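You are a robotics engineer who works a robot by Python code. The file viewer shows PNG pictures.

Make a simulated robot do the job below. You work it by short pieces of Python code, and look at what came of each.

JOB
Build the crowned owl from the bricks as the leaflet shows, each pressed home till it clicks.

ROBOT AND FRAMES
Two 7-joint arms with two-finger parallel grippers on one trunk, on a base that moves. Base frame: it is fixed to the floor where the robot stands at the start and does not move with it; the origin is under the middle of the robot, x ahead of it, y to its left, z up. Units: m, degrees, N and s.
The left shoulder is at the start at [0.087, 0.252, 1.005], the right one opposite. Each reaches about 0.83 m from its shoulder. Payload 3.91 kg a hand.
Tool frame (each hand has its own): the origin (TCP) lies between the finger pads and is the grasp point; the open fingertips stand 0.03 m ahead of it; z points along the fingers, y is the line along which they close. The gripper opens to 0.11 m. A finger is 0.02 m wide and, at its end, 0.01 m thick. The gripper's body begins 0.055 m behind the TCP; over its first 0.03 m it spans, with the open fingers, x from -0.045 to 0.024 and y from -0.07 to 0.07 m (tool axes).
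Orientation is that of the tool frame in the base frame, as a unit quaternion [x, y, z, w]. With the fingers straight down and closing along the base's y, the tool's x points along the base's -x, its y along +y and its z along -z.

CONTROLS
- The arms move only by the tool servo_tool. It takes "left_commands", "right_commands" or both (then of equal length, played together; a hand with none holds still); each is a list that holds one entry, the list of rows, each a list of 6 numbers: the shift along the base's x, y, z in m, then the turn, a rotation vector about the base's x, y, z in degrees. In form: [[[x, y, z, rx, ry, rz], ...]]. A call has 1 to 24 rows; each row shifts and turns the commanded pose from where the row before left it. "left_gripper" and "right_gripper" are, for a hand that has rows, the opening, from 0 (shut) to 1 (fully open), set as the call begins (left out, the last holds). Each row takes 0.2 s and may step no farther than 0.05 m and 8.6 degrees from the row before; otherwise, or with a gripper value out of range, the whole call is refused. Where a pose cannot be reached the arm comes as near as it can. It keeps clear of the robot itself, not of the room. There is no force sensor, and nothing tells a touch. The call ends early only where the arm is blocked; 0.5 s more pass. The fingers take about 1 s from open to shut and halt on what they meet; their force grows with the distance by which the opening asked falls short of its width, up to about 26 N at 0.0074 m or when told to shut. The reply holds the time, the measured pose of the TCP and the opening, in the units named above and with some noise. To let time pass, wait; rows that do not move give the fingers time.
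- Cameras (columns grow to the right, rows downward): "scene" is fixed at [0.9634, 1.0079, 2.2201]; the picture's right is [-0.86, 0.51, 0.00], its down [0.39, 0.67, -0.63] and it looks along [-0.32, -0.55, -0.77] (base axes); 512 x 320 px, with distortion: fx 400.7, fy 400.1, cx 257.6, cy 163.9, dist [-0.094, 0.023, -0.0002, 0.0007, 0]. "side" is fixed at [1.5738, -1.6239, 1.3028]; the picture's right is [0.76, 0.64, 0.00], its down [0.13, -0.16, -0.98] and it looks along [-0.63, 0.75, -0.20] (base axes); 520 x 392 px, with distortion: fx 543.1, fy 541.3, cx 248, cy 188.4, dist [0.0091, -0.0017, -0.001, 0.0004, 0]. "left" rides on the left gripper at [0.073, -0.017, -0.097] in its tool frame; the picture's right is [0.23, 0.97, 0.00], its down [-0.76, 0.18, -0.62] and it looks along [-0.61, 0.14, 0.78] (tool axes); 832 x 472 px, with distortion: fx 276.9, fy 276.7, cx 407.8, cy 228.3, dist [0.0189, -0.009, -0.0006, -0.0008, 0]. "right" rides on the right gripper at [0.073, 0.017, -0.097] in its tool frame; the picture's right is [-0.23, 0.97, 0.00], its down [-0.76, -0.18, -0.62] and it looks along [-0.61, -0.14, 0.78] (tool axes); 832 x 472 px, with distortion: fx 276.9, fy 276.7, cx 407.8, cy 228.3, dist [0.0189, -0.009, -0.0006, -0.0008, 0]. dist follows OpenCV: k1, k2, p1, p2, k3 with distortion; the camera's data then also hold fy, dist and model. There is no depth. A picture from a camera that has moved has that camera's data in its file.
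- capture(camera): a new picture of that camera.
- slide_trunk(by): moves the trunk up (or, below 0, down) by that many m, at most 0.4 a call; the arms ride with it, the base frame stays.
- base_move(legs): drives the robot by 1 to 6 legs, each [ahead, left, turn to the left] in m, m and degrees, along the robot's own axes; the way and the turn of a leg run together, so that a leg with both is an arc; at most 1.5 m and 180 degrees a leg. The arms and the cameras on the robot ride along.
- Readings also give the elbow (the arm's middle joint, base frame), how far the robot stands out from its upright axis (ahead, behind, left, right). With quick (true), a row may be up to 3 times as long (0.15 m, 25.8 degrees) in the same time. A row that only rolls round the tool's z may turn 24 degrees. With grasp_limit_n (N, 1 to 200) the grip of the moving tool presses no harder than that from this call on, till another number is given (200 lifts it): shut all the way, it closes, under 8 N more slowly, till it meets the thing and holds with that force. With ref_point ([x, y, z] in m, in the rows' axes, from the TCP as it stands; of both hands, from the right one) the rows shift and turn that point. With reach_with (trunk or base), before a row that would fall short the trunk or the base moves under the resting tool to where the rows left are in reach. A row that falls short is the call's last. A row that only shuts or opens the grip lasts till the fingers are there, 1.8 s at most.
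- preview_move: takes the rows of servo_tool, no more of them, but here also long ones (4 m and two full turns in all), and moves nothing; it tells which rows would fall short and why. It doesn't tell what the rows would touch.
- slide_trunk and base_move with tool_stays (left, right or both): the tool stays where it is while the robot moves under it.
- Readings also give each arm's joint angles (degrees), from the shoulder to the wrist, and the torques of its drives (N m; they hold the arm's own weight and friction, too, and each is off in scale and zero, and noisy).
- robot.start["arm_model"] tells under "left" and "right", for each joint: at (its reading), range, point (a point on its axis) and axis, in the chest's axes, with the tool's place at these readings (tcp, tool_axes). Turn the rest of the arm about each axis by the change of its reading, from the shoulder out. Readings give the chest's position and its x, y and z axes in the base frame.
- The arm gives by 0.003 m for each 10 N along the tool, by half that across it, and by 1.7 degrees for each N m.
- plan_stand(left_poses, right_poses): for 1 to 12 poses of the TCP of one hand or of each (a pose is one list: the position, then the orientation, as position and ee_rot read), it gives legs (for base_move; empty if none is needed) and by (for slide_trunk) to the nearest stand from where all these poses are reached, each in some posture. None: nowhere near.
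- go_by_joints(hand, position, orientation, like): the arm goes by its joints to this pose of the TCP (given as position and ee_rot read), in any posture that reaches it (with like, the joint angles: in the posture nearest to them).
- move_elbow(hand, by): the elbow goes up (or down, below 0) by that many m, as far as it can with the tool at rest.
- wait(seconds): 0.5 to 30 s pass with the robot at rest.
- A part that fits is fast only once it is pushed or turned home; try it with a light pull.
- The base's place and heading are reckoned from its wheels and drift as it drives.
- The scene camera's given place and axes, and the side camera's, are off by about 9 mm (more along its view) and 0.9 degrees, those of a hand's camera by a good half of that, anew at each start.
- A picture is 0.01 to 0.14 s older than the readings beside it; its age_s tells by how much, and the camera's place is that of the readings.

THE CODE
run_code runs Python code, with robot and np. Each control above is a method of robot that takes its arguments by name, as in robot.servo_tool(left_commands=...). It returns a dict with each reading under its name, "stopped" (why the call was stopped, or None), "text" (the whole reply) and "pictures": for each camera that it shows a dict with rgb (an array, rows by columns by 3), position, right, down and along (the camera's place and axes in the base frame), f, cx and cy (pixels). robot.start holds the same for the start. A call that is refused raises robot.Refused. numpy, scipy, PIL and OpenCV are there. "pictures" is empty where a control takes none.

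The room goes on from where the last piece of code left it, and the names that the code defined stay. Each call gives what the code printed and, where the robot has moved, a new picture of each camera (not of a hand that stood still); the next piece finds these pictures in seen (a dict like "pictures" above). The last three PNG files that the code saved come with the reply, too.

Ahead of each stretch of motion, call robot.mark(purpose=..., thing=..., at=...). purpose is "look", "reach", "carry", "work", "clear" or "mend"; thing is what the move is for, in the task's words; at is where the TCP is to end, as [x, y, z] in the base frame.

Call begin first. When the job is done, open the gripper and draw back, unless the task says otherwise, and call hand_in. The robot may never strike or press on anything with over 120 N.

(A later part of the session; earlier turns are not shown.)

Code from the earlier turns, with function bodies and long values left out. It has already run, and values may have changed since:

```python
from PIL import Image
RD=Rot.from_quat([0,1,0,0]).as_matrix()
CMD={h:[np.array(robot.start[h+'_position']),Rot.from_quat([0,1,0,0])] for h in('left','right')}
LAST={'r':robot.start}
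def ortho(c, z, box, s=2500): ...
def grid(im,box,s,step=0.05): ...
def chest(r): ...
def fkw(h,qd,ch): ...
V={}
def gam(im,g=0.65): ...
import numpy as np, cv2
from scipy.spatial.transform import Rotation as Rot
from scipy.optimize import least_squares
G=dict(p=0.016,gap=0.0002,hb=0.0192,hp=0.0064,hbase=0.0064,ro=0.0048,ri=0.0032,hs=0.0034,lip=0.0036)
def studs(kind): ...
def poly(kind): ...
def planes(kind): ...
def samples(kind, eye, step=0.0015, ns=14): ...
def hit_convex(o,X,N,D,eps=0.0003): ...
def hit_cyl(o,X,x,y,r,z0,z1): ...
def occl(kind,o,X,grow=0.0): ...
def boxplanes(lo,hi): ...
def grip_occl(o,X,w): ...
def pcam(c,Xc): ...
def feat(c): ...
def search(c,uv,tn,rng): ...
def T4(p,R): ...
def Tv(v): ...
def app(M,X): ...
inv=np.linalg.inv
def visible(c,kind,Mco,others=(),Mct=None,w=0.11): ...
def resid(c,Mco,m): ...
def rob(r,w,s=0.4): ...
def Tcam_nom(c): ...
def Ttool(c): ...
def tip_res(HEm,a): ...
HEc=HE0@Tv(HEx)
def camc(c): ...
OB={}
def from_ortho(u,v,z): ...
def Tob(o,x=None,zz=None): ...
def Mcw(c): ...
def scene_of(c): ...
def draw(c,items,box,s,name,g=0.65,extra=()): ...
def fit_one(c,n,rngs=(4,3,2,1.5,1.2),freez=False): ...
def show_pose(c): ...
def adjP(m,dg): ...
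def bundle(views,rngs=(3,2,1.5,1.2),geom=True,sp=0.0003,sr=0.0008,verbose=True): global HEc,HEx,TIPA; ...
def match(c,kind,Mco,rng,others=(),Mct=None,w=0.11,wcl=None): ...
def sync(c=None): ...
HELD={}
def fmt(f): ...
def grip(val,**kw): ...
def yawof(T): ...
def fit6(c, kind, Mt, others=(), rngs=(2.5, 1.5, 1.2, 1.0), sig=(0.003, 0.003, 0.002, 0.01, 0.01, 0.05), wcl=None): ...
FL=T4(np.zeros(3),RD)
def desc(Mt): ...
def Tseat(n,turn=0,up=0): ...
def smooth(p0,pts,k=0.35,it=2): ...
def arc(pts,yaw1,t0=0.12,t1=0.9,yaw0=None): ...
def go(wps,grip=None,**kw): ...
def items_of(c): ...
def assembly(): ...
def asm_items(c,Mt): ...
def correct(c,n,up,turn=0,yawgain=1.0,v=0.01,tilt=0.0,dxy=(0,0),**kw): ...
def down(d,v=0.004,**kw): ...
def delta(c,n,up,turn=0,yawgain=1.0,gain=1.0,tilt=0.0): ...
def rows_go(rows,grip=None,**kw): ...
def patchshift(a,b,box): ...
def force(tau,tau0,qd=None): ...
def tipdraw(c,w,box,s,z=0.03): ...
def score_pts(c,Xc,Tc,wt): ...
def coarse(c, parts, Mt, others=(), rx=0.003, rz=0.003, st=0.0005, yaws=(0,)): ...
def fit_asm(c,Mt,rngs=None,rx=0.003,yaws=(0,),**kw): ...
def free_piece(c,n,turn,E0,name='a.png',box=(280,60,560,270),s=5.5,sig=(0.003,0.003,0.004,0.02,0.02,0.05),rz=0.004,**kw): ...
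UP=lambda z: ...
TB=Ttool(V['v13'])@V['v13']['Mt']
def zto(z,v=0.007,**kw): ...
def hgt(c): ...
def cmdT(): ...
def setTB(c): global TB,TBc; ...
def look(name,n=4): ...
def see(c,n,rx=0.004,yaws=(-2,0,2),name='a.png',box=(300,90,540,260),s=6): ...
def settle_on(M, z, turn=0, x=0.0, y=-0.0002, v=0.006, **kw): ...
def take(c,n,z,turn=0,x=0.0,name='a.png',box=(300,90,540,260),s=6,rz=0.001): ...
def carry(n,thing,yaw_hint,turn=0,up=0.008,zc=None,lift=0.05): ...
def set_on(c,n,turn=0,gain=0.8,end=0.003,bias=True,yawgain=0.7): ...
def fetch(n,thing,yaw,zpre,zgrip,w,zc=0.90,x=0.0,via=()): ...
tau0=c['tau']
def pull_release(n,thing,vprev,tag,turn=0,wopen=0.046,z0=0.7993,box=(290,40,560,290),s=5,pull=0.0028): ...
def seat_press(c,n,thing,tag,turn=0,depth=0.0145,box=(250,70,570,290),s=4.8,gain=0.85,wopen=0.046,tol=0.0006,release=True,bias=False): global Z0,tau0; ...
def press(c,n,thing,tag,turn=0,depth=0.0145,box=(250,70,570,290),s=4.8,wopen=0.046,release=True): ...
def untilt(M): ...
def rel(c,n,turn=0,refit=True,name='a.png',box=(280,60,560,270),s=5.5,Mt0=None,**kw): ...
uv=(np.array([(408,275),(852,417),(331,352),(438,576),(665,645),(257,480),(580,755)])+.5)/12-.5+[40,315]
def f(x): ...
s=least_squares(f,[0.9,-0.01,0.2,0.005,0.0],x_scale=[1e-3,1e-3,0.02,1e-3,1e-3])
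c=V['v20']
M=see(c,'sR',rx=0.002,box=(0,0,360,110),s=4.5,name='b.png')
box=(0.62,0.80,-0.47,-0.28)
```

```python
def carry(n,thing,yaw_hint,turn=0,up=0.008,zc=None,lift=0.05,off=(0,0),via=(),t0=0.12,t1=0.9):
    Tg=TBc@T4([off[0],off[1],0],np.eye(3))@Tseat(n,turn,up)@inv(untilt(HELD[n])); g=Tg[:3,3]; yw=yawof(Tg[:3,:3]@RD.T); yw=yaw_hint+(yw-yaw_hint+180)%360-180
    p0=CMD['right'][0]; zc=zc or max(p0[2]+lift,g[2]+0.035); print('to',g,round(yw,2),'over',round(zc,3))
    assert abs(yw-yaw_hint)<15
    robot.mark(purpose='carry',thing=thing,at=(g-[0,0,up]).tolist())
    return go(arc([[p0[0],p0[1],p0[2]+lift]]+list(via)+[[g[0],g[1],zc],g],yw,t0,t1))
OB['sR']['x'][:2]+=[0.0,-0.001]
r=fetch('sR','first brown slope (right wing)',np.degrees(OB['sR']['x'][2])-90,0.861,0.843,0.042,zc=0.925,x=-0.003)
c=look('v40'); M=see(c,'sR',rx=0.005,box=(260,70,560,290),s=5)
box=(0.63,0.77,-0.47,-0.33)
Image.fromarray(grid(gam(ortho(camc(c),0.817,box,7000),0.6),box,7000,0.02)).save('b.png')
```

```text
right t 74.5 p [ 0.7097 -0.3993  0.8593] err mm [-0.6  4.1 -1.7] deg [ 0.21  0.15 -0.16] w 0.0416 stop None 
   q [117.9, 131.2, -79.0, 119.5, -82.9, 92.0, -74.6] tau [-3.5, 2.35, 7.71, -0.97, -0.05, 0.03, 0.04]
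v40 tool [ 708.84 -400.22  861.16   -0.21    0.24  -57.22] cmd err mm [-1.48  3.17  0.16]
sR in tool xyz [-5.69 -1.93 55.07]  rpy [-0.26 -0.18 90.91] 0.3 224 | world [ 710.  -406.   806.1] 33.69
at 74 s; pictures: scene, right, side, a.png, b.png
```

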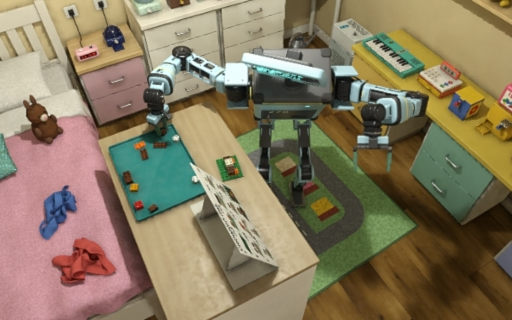

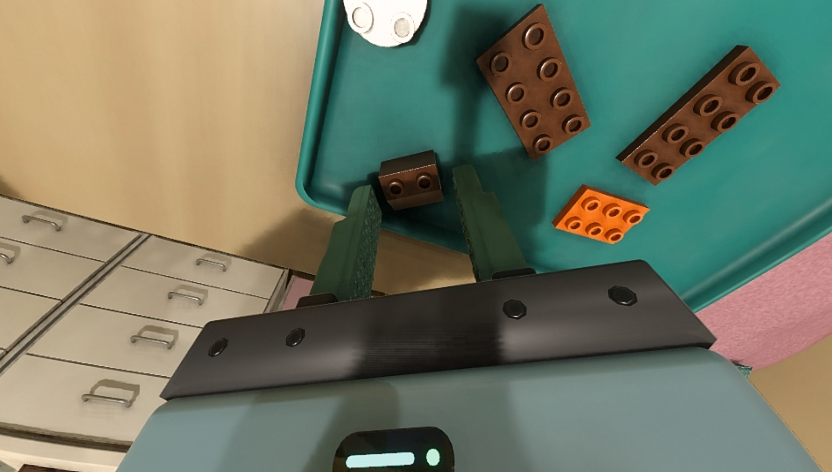

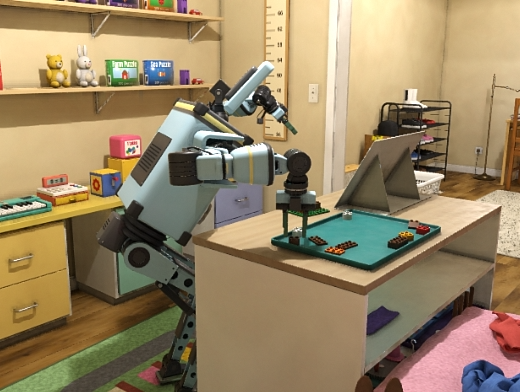

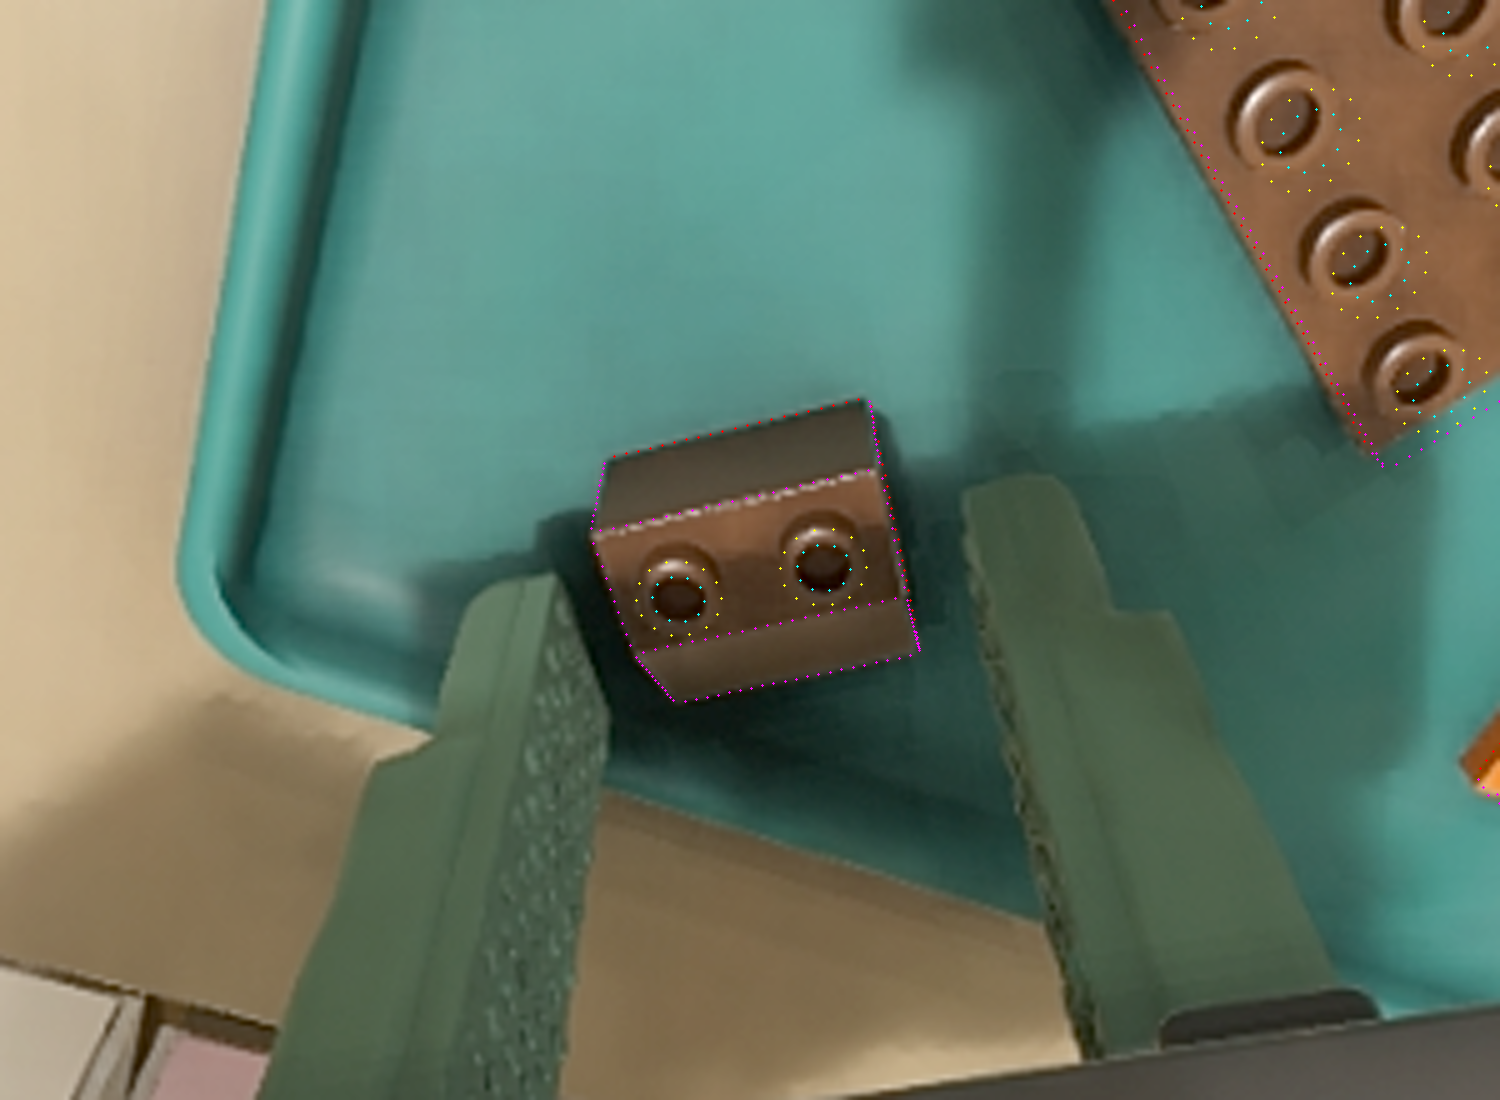

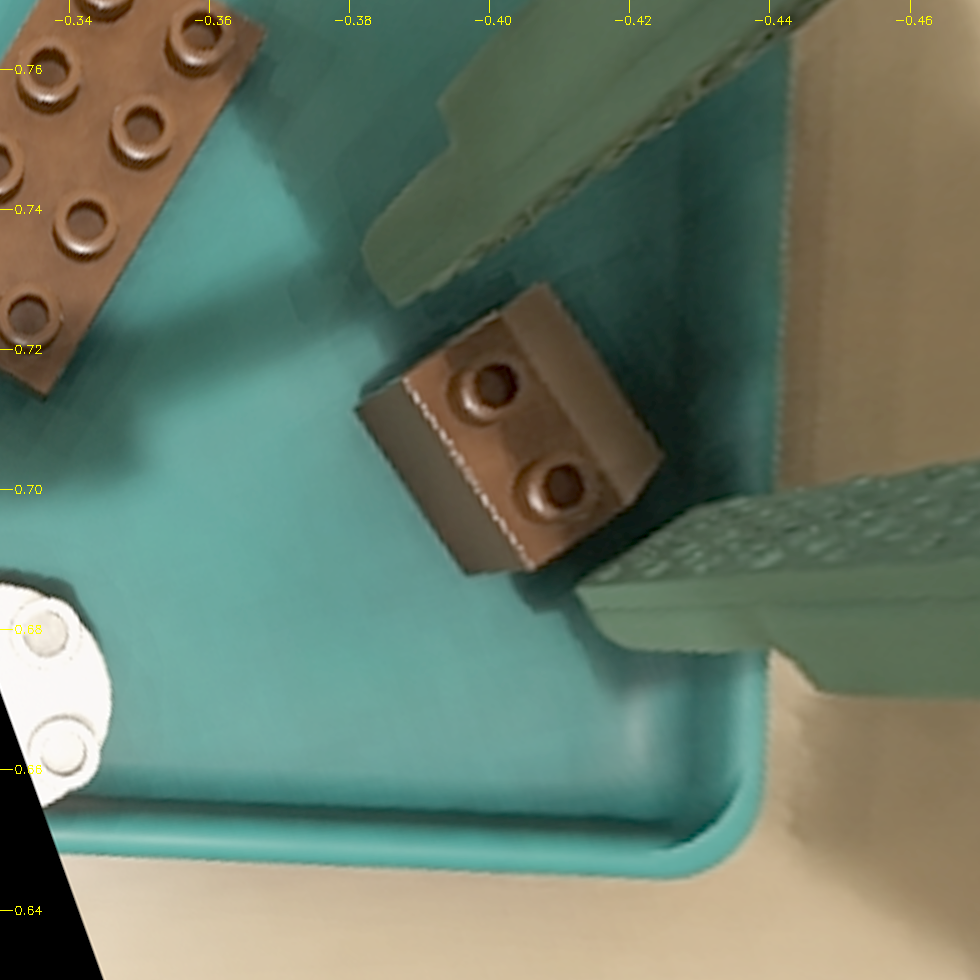

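```python
r=settle_on(M,0.039,turn=90,x=-0.003)
r=grip(0)
c=look('v41'); take(c,'sR',0.039,turn=90,x=-0.003,name='b.png')
if 0.029<c['w']<0.033:
    r=carry('sR','first brown slope (right wing)',-103,up=0.010,off=(0,-0.0035),lift=0.07)
    c=look('v42'); Mt=rel(c,'sR',box=(270,0,590,280),s=4.5); print(hgt(c))
```

```text
step [ -0.03  -3.23 -16.07] 1.01
right t 75.7 p [ 0.7096 -0.4051  0.8443] err mm [-0.7  1.5 -0.6] deg [ 0.21  0.15 -0.09] w 0.0416 stop None 
   q [117.9, 131.9, -82.0, 119.8, -84.3, 89.3, -76.2] tau [-3.54, 3.11, 7.29, -1.01, 0.02, -0.01, 0.05]
right t 76.2 p [ 0.7097 -0.4051  0.8442] err mm [-0.6  1.5 -0.7] deg [ 0.05  0.1  -0.09] w 0.0306 stop None 
   q [117.8, 131.9, -82.0, 119.8, -84.3, 89.3, -76.2] tau [-3.66, 2.62, 7.49, -1.23, 0.02, 0.08, 0.02]
v41 tool [ 709.39 -404.66  845.23   -0.02    0.14  -56.  ] cmd err mm [-0.91  1.96  0.29]
held sR in tool xyz [-3.17 -0.12 39.38]  rpy [-0.13 -0.07 89.83] 0.28 168
to [ 0.5274 -0.0866  0.8808] -102.88 over 0.916
right t 79.3 p [ 0.5275 -0.083   0.8797] err mm [ 0.1  3.6 -1.1] deg [-0.02 -0.16 -0.03] w 0.0306 stop None 
   q [108.2, 68.1, -56.0, 136.9, -81.2, 106.9, 50.7] tau [9.92, 3.77, 6.29, -0.93, 0.07, 0.0, -0.04]
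v42 tool [ 526.04  -82.48  878.76   -0.14   -0.02 -102.93] cmd err mm [-1.38  4.16 -2.  ]
base in world [530.37 -52.59 797.49] [ -0.01   0.17 -13.13] {'base': (0.36, 589), 'oA': (0.34, 138), 'oB': (0.34, 61), 'long': (0.46, 236), 'cream': (0.33, 256)}
held in tool xyz [-3.75 -0.14 40.28]  rpy [ 0.21 -0.07 89.96] 0.35 143
piece off its seat mm [ 2.22 -1.86  9.  ] deg [ 0.21 -0.1   0.16]
81.28
at 79 s; pictures: scene, right, side, b.png, a.png
```

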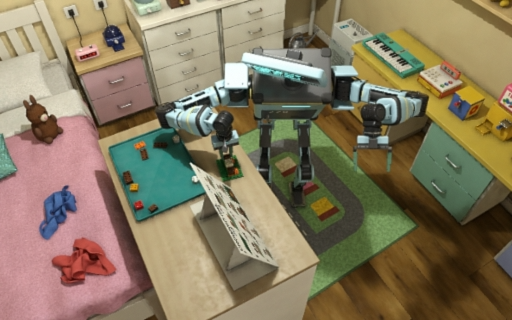

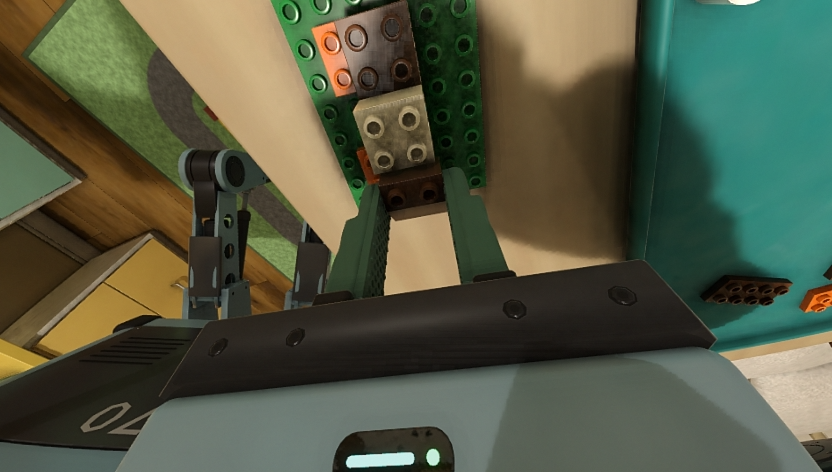

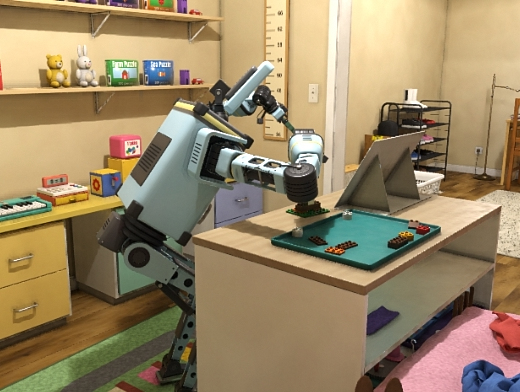

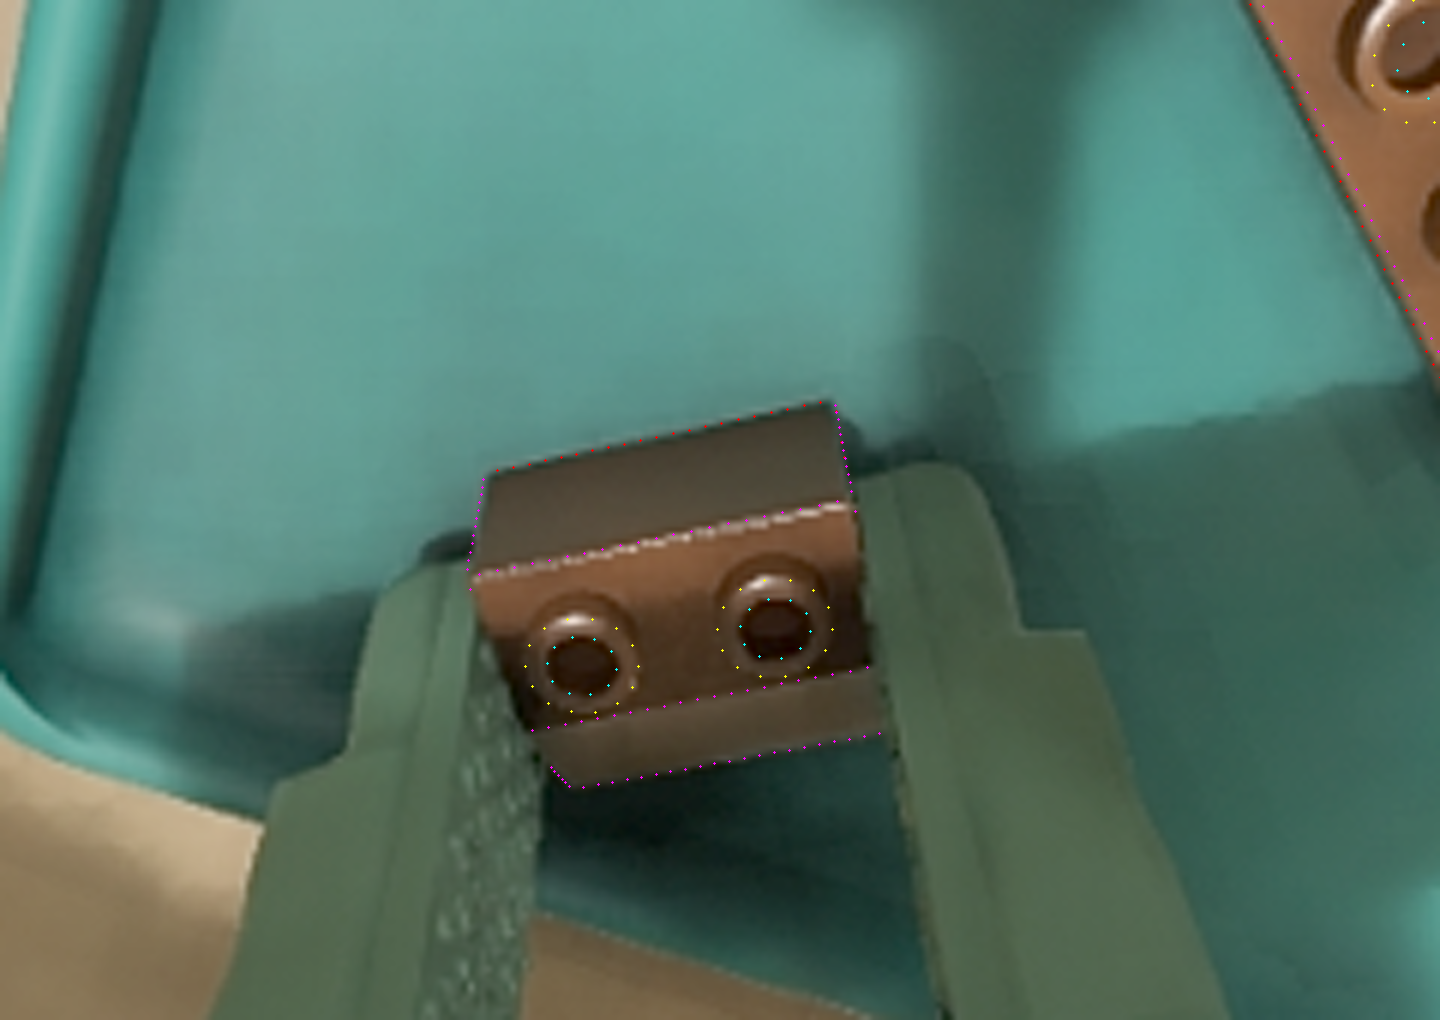

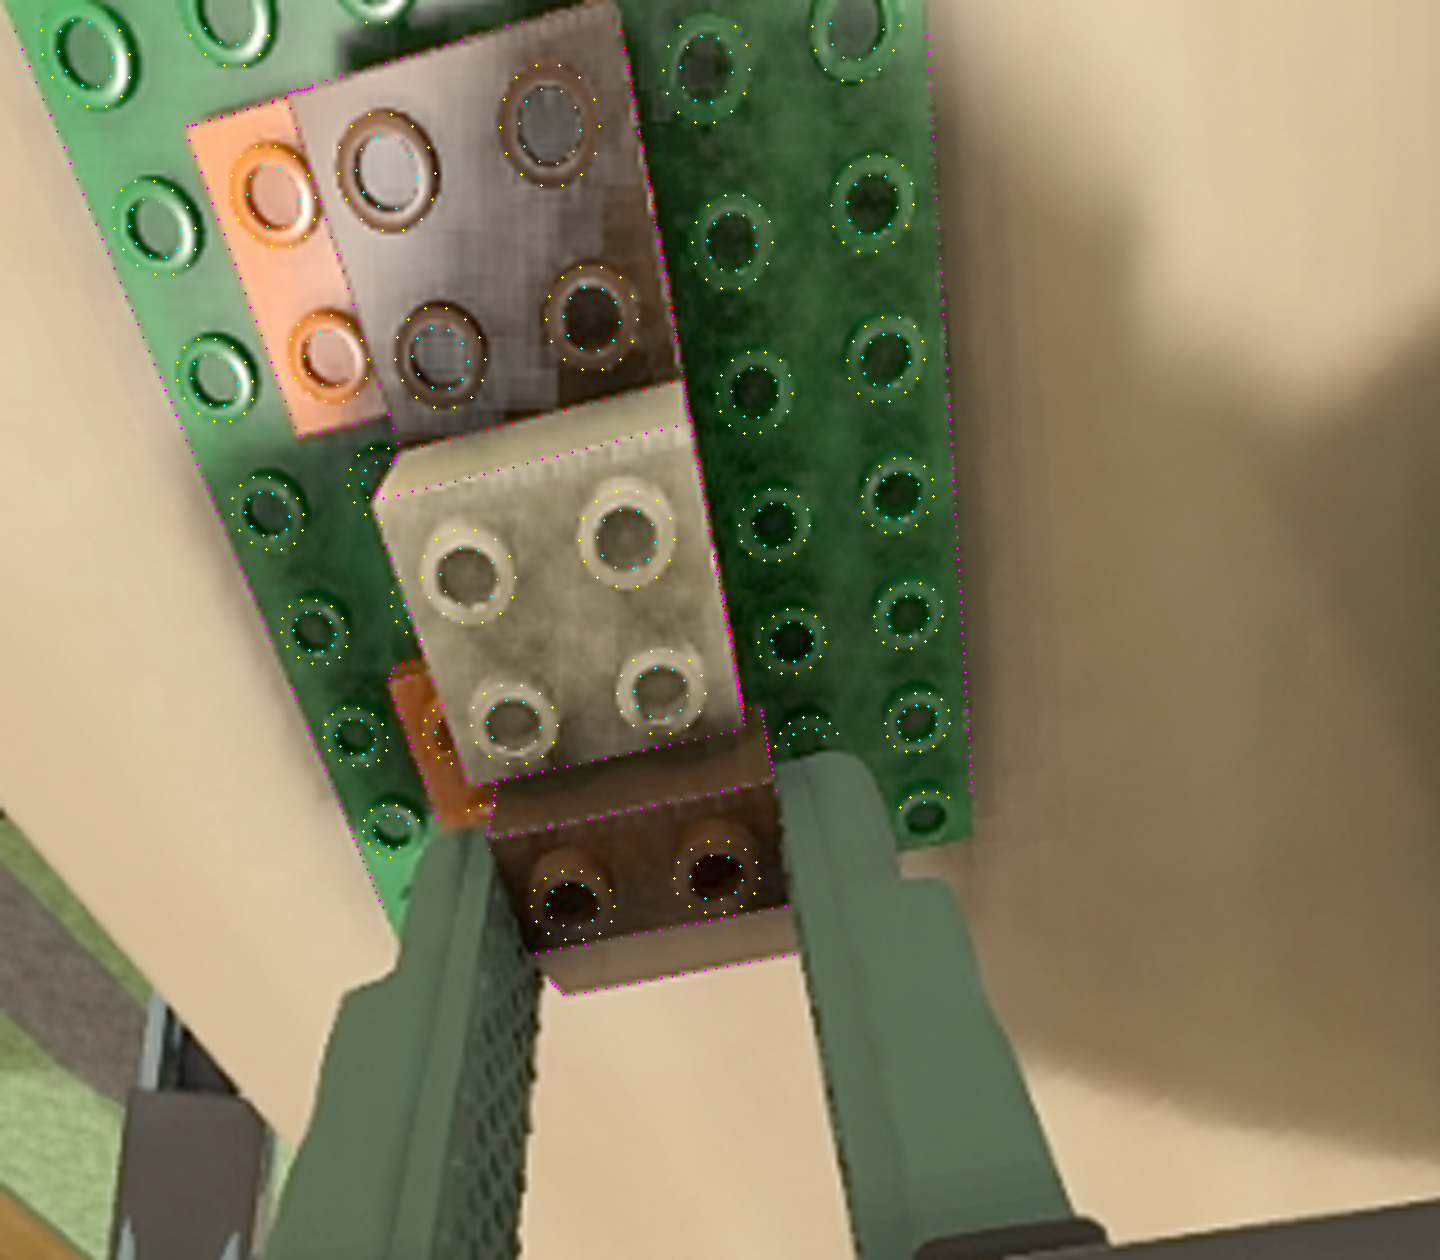

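```python
print(LAST['r']['right_elbow'],LAST['r']['chest position'],LAST['r']['trunk travel left (down, up)'])
for k in('v1','v20','v30','v32','v36','v38','v40','v42'): print(k,fkw('right',V[k]['q'],chest(LAST['r']))[2][3].round(3))
take(V['v41'],'sR',0.039,turn=90,x=-0.003,name=None)
ANCH={'sR':untilt(HELD['sR'])}
def rel(c,n,turn=0,refit=True,name='a.png',box=(280,60,560,270),s=5.5,Mt0=None,**kw):
    Mt,info=fit_asm(c,inv(Ttool(c))@TB if Mt0 is None else Mt0,**kw); c['Mt']=Mt
    W=Ttool(c)@Mt; print('base in world',(W[:3,3]*1e3).round(2),Rot.from_matrix(W[:3,:3]).as_euler('xyz',degrees=True).round(2),info)
    if n in HELD:
        if refit:
            ANCH.setdefault(n,untilt(HELD[n]))
            f=fit6(c,OB[n]['k'],ANCH[n],[(k,inv(HEc)@Mt@T) for _,k,T in assembly()],rngs=(2,1.5,1.2,1.0),sig=(0.0006,0.0006,0.0002,0.006,0.006,0.02)); HELD[n]=f[0]; print('held',desc(f[0]),round(f[1],2),f[2])
        E=inv(Mt@Tseat(n,turn))@HELD[n]; c['E']=E
        print('piece off its seat mm',(E[:3,3]*1e3).round(2),'deg',Rot.from_matrix(E[:3,:3]).as_euler('xyz',degrees=True).round(2))
    if name: draw(c,asm_items(c,Mt),box,s,name)
    return Mt
c=V['v42']; TB=Ttool(c)@c['Mt']; Mt=rel(c,'sR',box=(330,100,510,240),s=8)
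```

```text
[0.6845, -0.3277, 0.9741] [0.125, -0.1932, 1.0148] [-0.263, 0.251]
v1 [ 0.662 -0.426  1.025]
v20 [ 0.596 -0.533  0.985]
v30 [ 0.668 -0.411  1.011]
v32 [ 0.683 -0.323  1.027]
v36 [ 0.627 -0.495  1.002]
v38 [ 0.684 -0.318  1.021]
v40 [ 0.484 -0.612  1.035]
v42 [ 0.682 -0.334  0.975]
held sR in tool xyz [-3.17 -0.12 39.38]  rpy [-0.13 -0.07 89.83] 0.28 168
base in world [530.35 -52.59 797.47] [ -0.02   0.21 -13.13] {'base': (0.36, 592), 'oA': (0.35, 139), 'oB': (0.33, 61), 'long': (0.46, 236), 'cream': (0.34, 256)}
held in tool xyz [-3.16  0.   39.43]  rpy [ 0.23 -0.05 89.99] 0.44 142
piece off its seat mm [ 2.35 -1.27  9.86] deg [ 0.23 -0.13  0.2 ]
at 79 s; pictures: a.png
```

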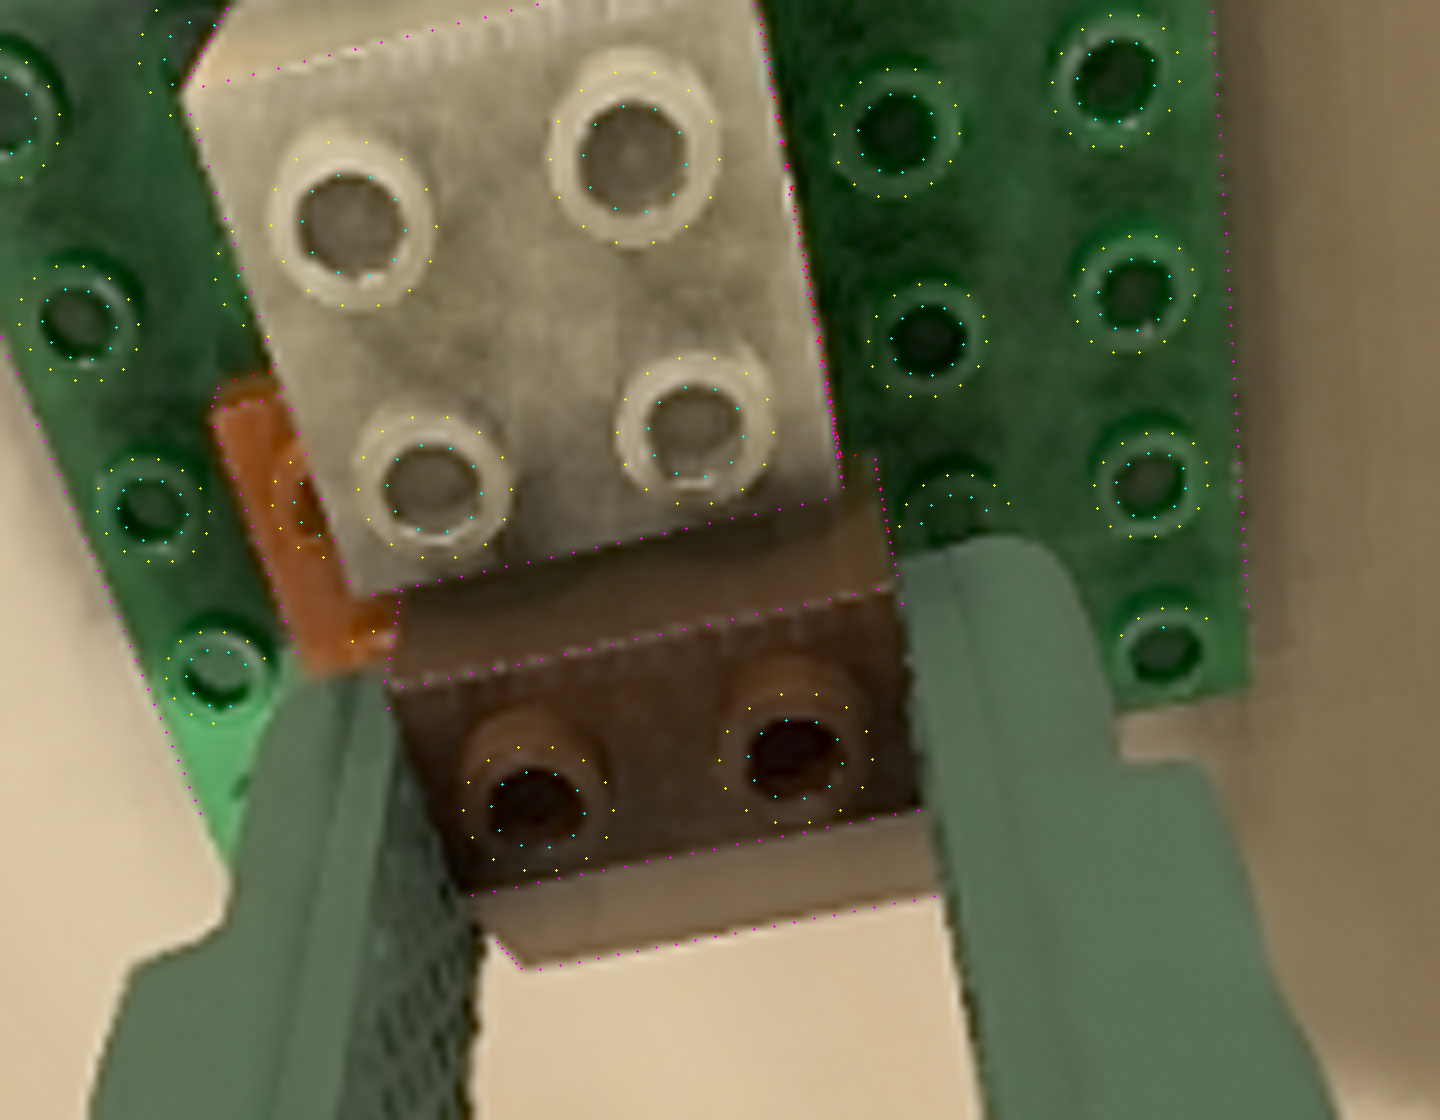

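```python
c=seat_press(c,'sR','first brown slope (right wing)','v43',box=(300,40,540,250),s=6,gain=0.85,depth=0.015)
```

```text
shift [-1.71  1.5  -4.35] [-0.    0.   -0.14]
right t 79.9 p [ 0.5254 -0.0832  0.8748] err mm [-0.3  1.9  0.4] deg [0.   0.   0.11] w 0.0306 stop None 
   q [107.5, 68.0, -56.3, 137.2, -82.1, 106.4, 50.7] tau [8.47, 3.4, 5.61, -0.82, -0.1, -0.11, -0.01]
v43s tool [ 525.55  -81.76  874.91    0.01   -0.01 -102.87] cmd err mm [-0.16  3.38  0.51]
base in world [531.64 -52.75 798.82] [ -0.05  -0.   -13.04] {'base': (0.38, 567), 'oA': (0.36, 137), 'oB': (0.36, 52), 'long': (0.42, 235), 'cream': (0.33, 257)}
held in tool xyz [-3.05 -0.13 39.41]  rpy [ 0.04 -0.02 90.18] 0.38 138
piece off its seat mm [ 0.49 -0.73  4.66] deg [ 0.08 -0.02  0.36]
set: 76.07 [-0.2 -0.8  4.5]
NOT LINED UP
at 80 s; pictures: scene, right, side, a.png
```

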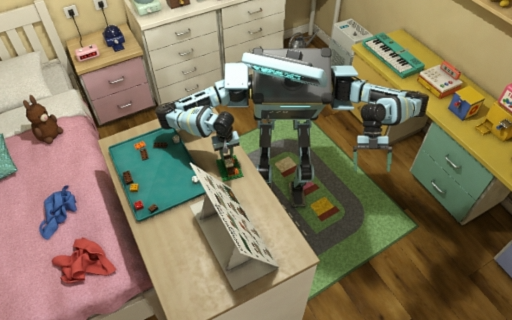

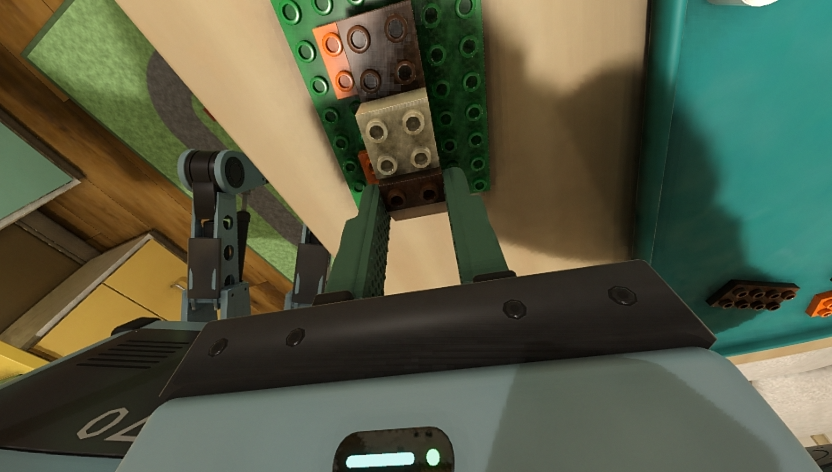

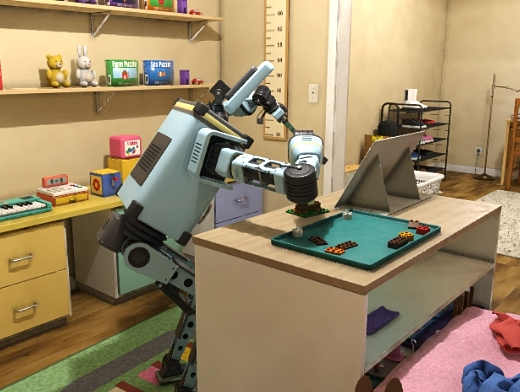

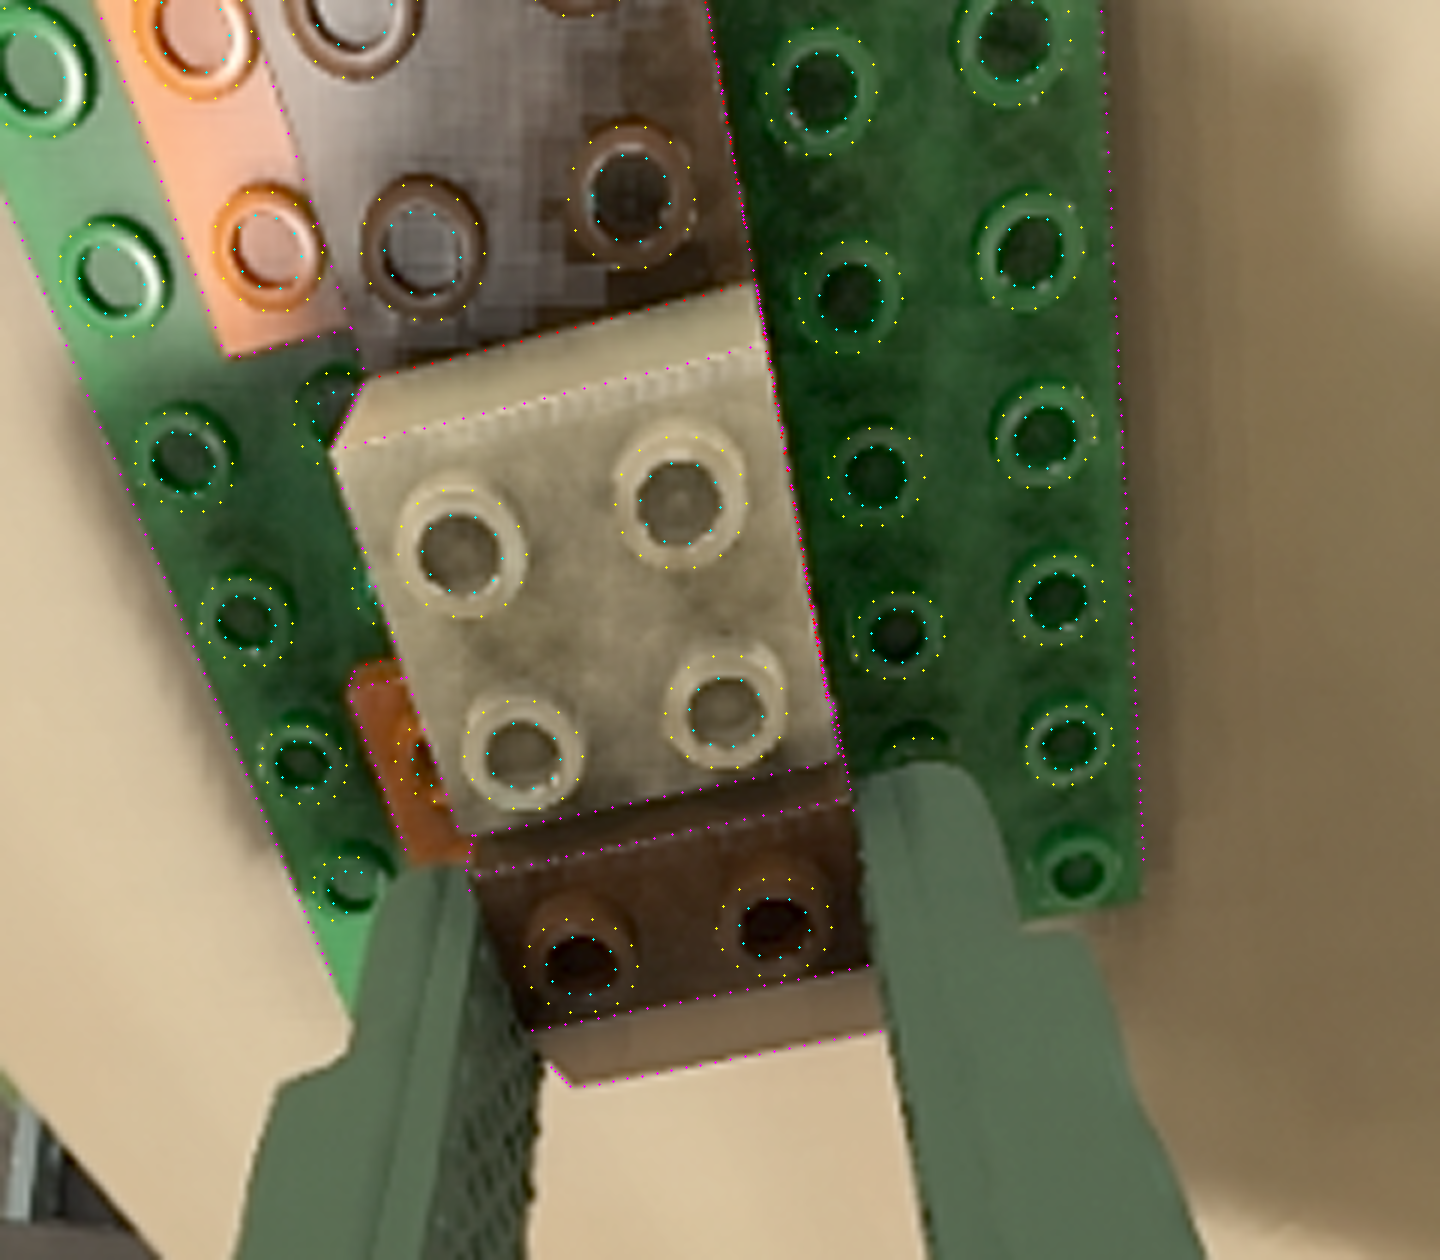

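```python
def nudge(c,n,tag,turn=0,gain=1.0,box=(300,40,540,250),s=6,up=0.002):
    dp,dR=delta(c,n,0.0,turn,yawgain=0.6); dp[:2]*=gain; print(dp[:2]*1e3)
    r=rows_go([[0,0,up,0,0,0],np.r_[dp[:2],0,dR.as_rotvec(degrees=True)],[0,0,-up/2,0,0,0],[0,0,-up/2,0,0,0]])
    c=look(tag); Mt=rel(c,n,turn,box=box,s=s); print('set:',hgt(c),force(c['tau'],tau0)); return c
c=nudge(c,'sR','v44')
E=c['E']
if np.hypot(E[0,3],E[1,3])<0.0006: c=press(c,'sR','first brown slope (right wing)','v45',depth=0.015,box=(300,40,540,250),s=6)
```

```text
[-0.3032  0.8184]
right t 81.0 p [ 0.5239 -0.081   0.8749] err mm [-1.5  3.3  0.5] deg [-0.02 -0.16 -0.  ] w 0.0306 stop None 
   q [107.5, 67.7, -56.3, 137.2, -82.1, 106.5, 51.5] tau [8.62, 3.8, 5.51, -0.64, -0.04, -0.02, 0.02]
v44 tool [ 524.28  -80.99  876.12    0.01    0.06 -103.31] cmd err mm [-1.13  3.33  1.71]
base in world [531.34 -52.45 800.03] [ -0.03   0.02 -13.  ] {'base': (0.37, 563), 'oA': (0.42, 137), 'oB': (0.44, 34), 'long': (0.43, 213), 'cream': (0.33, 256)}
held in tool xyz [-3.04  0.02 39.39]  rpy [ 0.03 -0.03 89.95] 0.36 125
piece off its seat mm [-0.46 -0.41  4.67] deg [ 0.13 -0.06 -0.36]
set: 76.07 [-0.1 -0.2  4.2]
at 81 s; pictures: scene, side, a.png
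```

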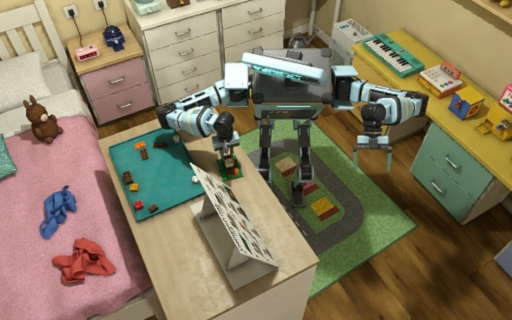

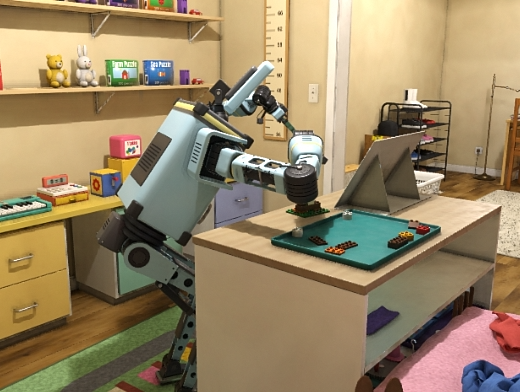

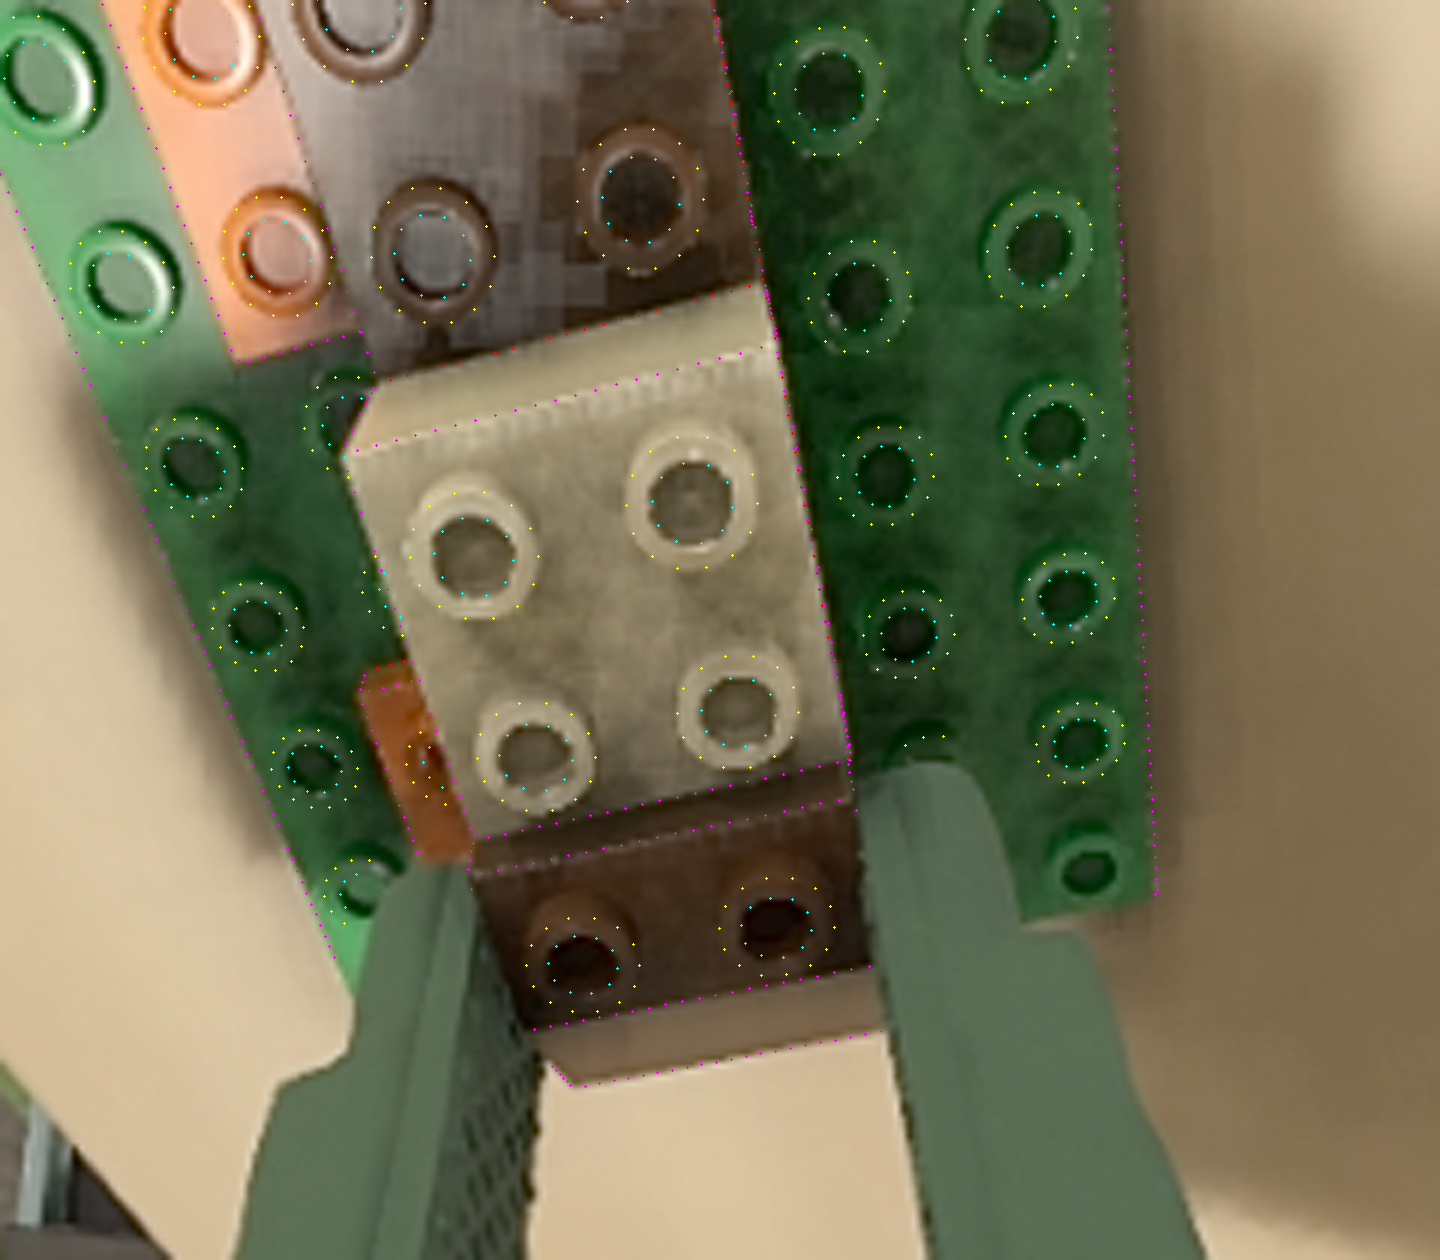

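```python
c=press(c,'sR','first brown slope (right wing)','v45',depth=0.015,box=(300,40,540,250),s=6)
```

```text
right t 82.5 p [ 0.5244 -0.0809  0.8667] err mm [-1.   3.4  7.3] deg [ 0.54 -0.31 -0.32] w 0.0307 stop None 
   q [106.4, 68.2, -56.5, 137.8, -83.6, 105.4, 51.2] tau [2.21, 3.27, -0.38, 0.4, 0.25, -0.16, 0.05]
v45h tool [ 524.76  -81.82  869.4     0.21    0.67 -103.38] cmd err mm [-0.65  2.5   9.99]
base in world [531.38 -53.57 798.7 ] [  0.03   0.   -13.24] {'base': (0.37, 573), 'oA': (0.41, 139), 'oB': (0.43, 29), 'long': (0.49, 209), 'cream': (0.32, 257)}
held in tool xyz [-3.85 -0.19 39.29]  rpy [-0.14 -0.02 89.86] 0.46 131
piece off its seat mm [-0.03 -0.39 -0.63] deg [ 0.51 -0.22 -0.28]
pressed: 70.71 travel 5.36 [ 1.3 -0.1 27. ]
right t 83.4 p [ 0.5239 -0.0816  0.8702] err mm [-1.5  2.7 -2.8] deg [ 0.    0.   -0.09] w 0.0305 stop None 
   q [106.8, 67.8, -56.1, 137.5, -82.4, 106.3, 51.5] tau [10.42, 2.99, 6.64, -1.37, 0.06, 0.11, 0.01]
v45p tool [ 523.74  -81.38  871.9    -0.01   -0.08 -103.34] cmd err mm [-1.66  2.94 -1.07]
base in world [529.94 -53.73 800.99] [ -0.32   0.17 -13.29] {'base': (0.37, 572), 'oA': (0.46, 162), 'oB': (0.37, 28), 'long': (0.47, 236), 'cream': (0.34, 255)}
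held in tool xyz [-3.89 -0.2  39.29]  rpy [-0.16 -0.01 89.89] 0.48 133
piece off its seat mm [ 0.02 -0.45 -0.55] deg [ 0.09 -0.16 -0.16]
pull: tool over base 70.75 was 70.71 [-0.5  0.  -1.7]
right t 83.8 p [ 0.525  -0.0821  0.8692] err mm [-0.4  2.2 -1. ] deg [ 0.  0. -0.] w 0.0305 stop None 
   q [106.5, 67.9, -56.3, 137.7, -83.0, 106.0, 51.4] tau [9.28, 3.91, 5.82, -0.84, -0.03, -0.09, 0.03]
right t 84.4 p [ 0.5236 -0.082   0.8681] err mm [-1.8  2.3 -2.1] deg [ 0.23 -0.11 -0.25] w 0.0457 stop None 
   q [106.4, 68.0, -56.3, 137.8, -83.2, 105.8, 51.5] tau [10.09, 2.95, 6.23, -1.36, 0.06, 0.15, 0.04]
v45r tool [ 523.67  -81.24  868.76   -0.01    0.2  -103.5 ] cmd err mm [-1.74  3.08 -1.41]
base in world [530.07 -53.17 798.53] [  0.01   0.12 -13.33] {'base': (0.38, 570), 'oA': (0.41, 161), 'oB': (0.42, 44), 'long': (0.47, 256), 'cream': (0.36, 244)}
piece in tool xyz [-3.43 -0.24 38.33]  rpy [-0.58 -0.15 89.5 ] | off its seat mm [-0.08 -0.09 -0.11] deg [-0.4  -0.25 -0.67] 0.34 189
70.24
TB [ 0.5301 -0.0532  0.7988] -13.33 in cmd frame [ 0.5316 -0.0565  0.7998] -13.06
at 84 s; pictures: scene, right, side, b.png, a.png
```

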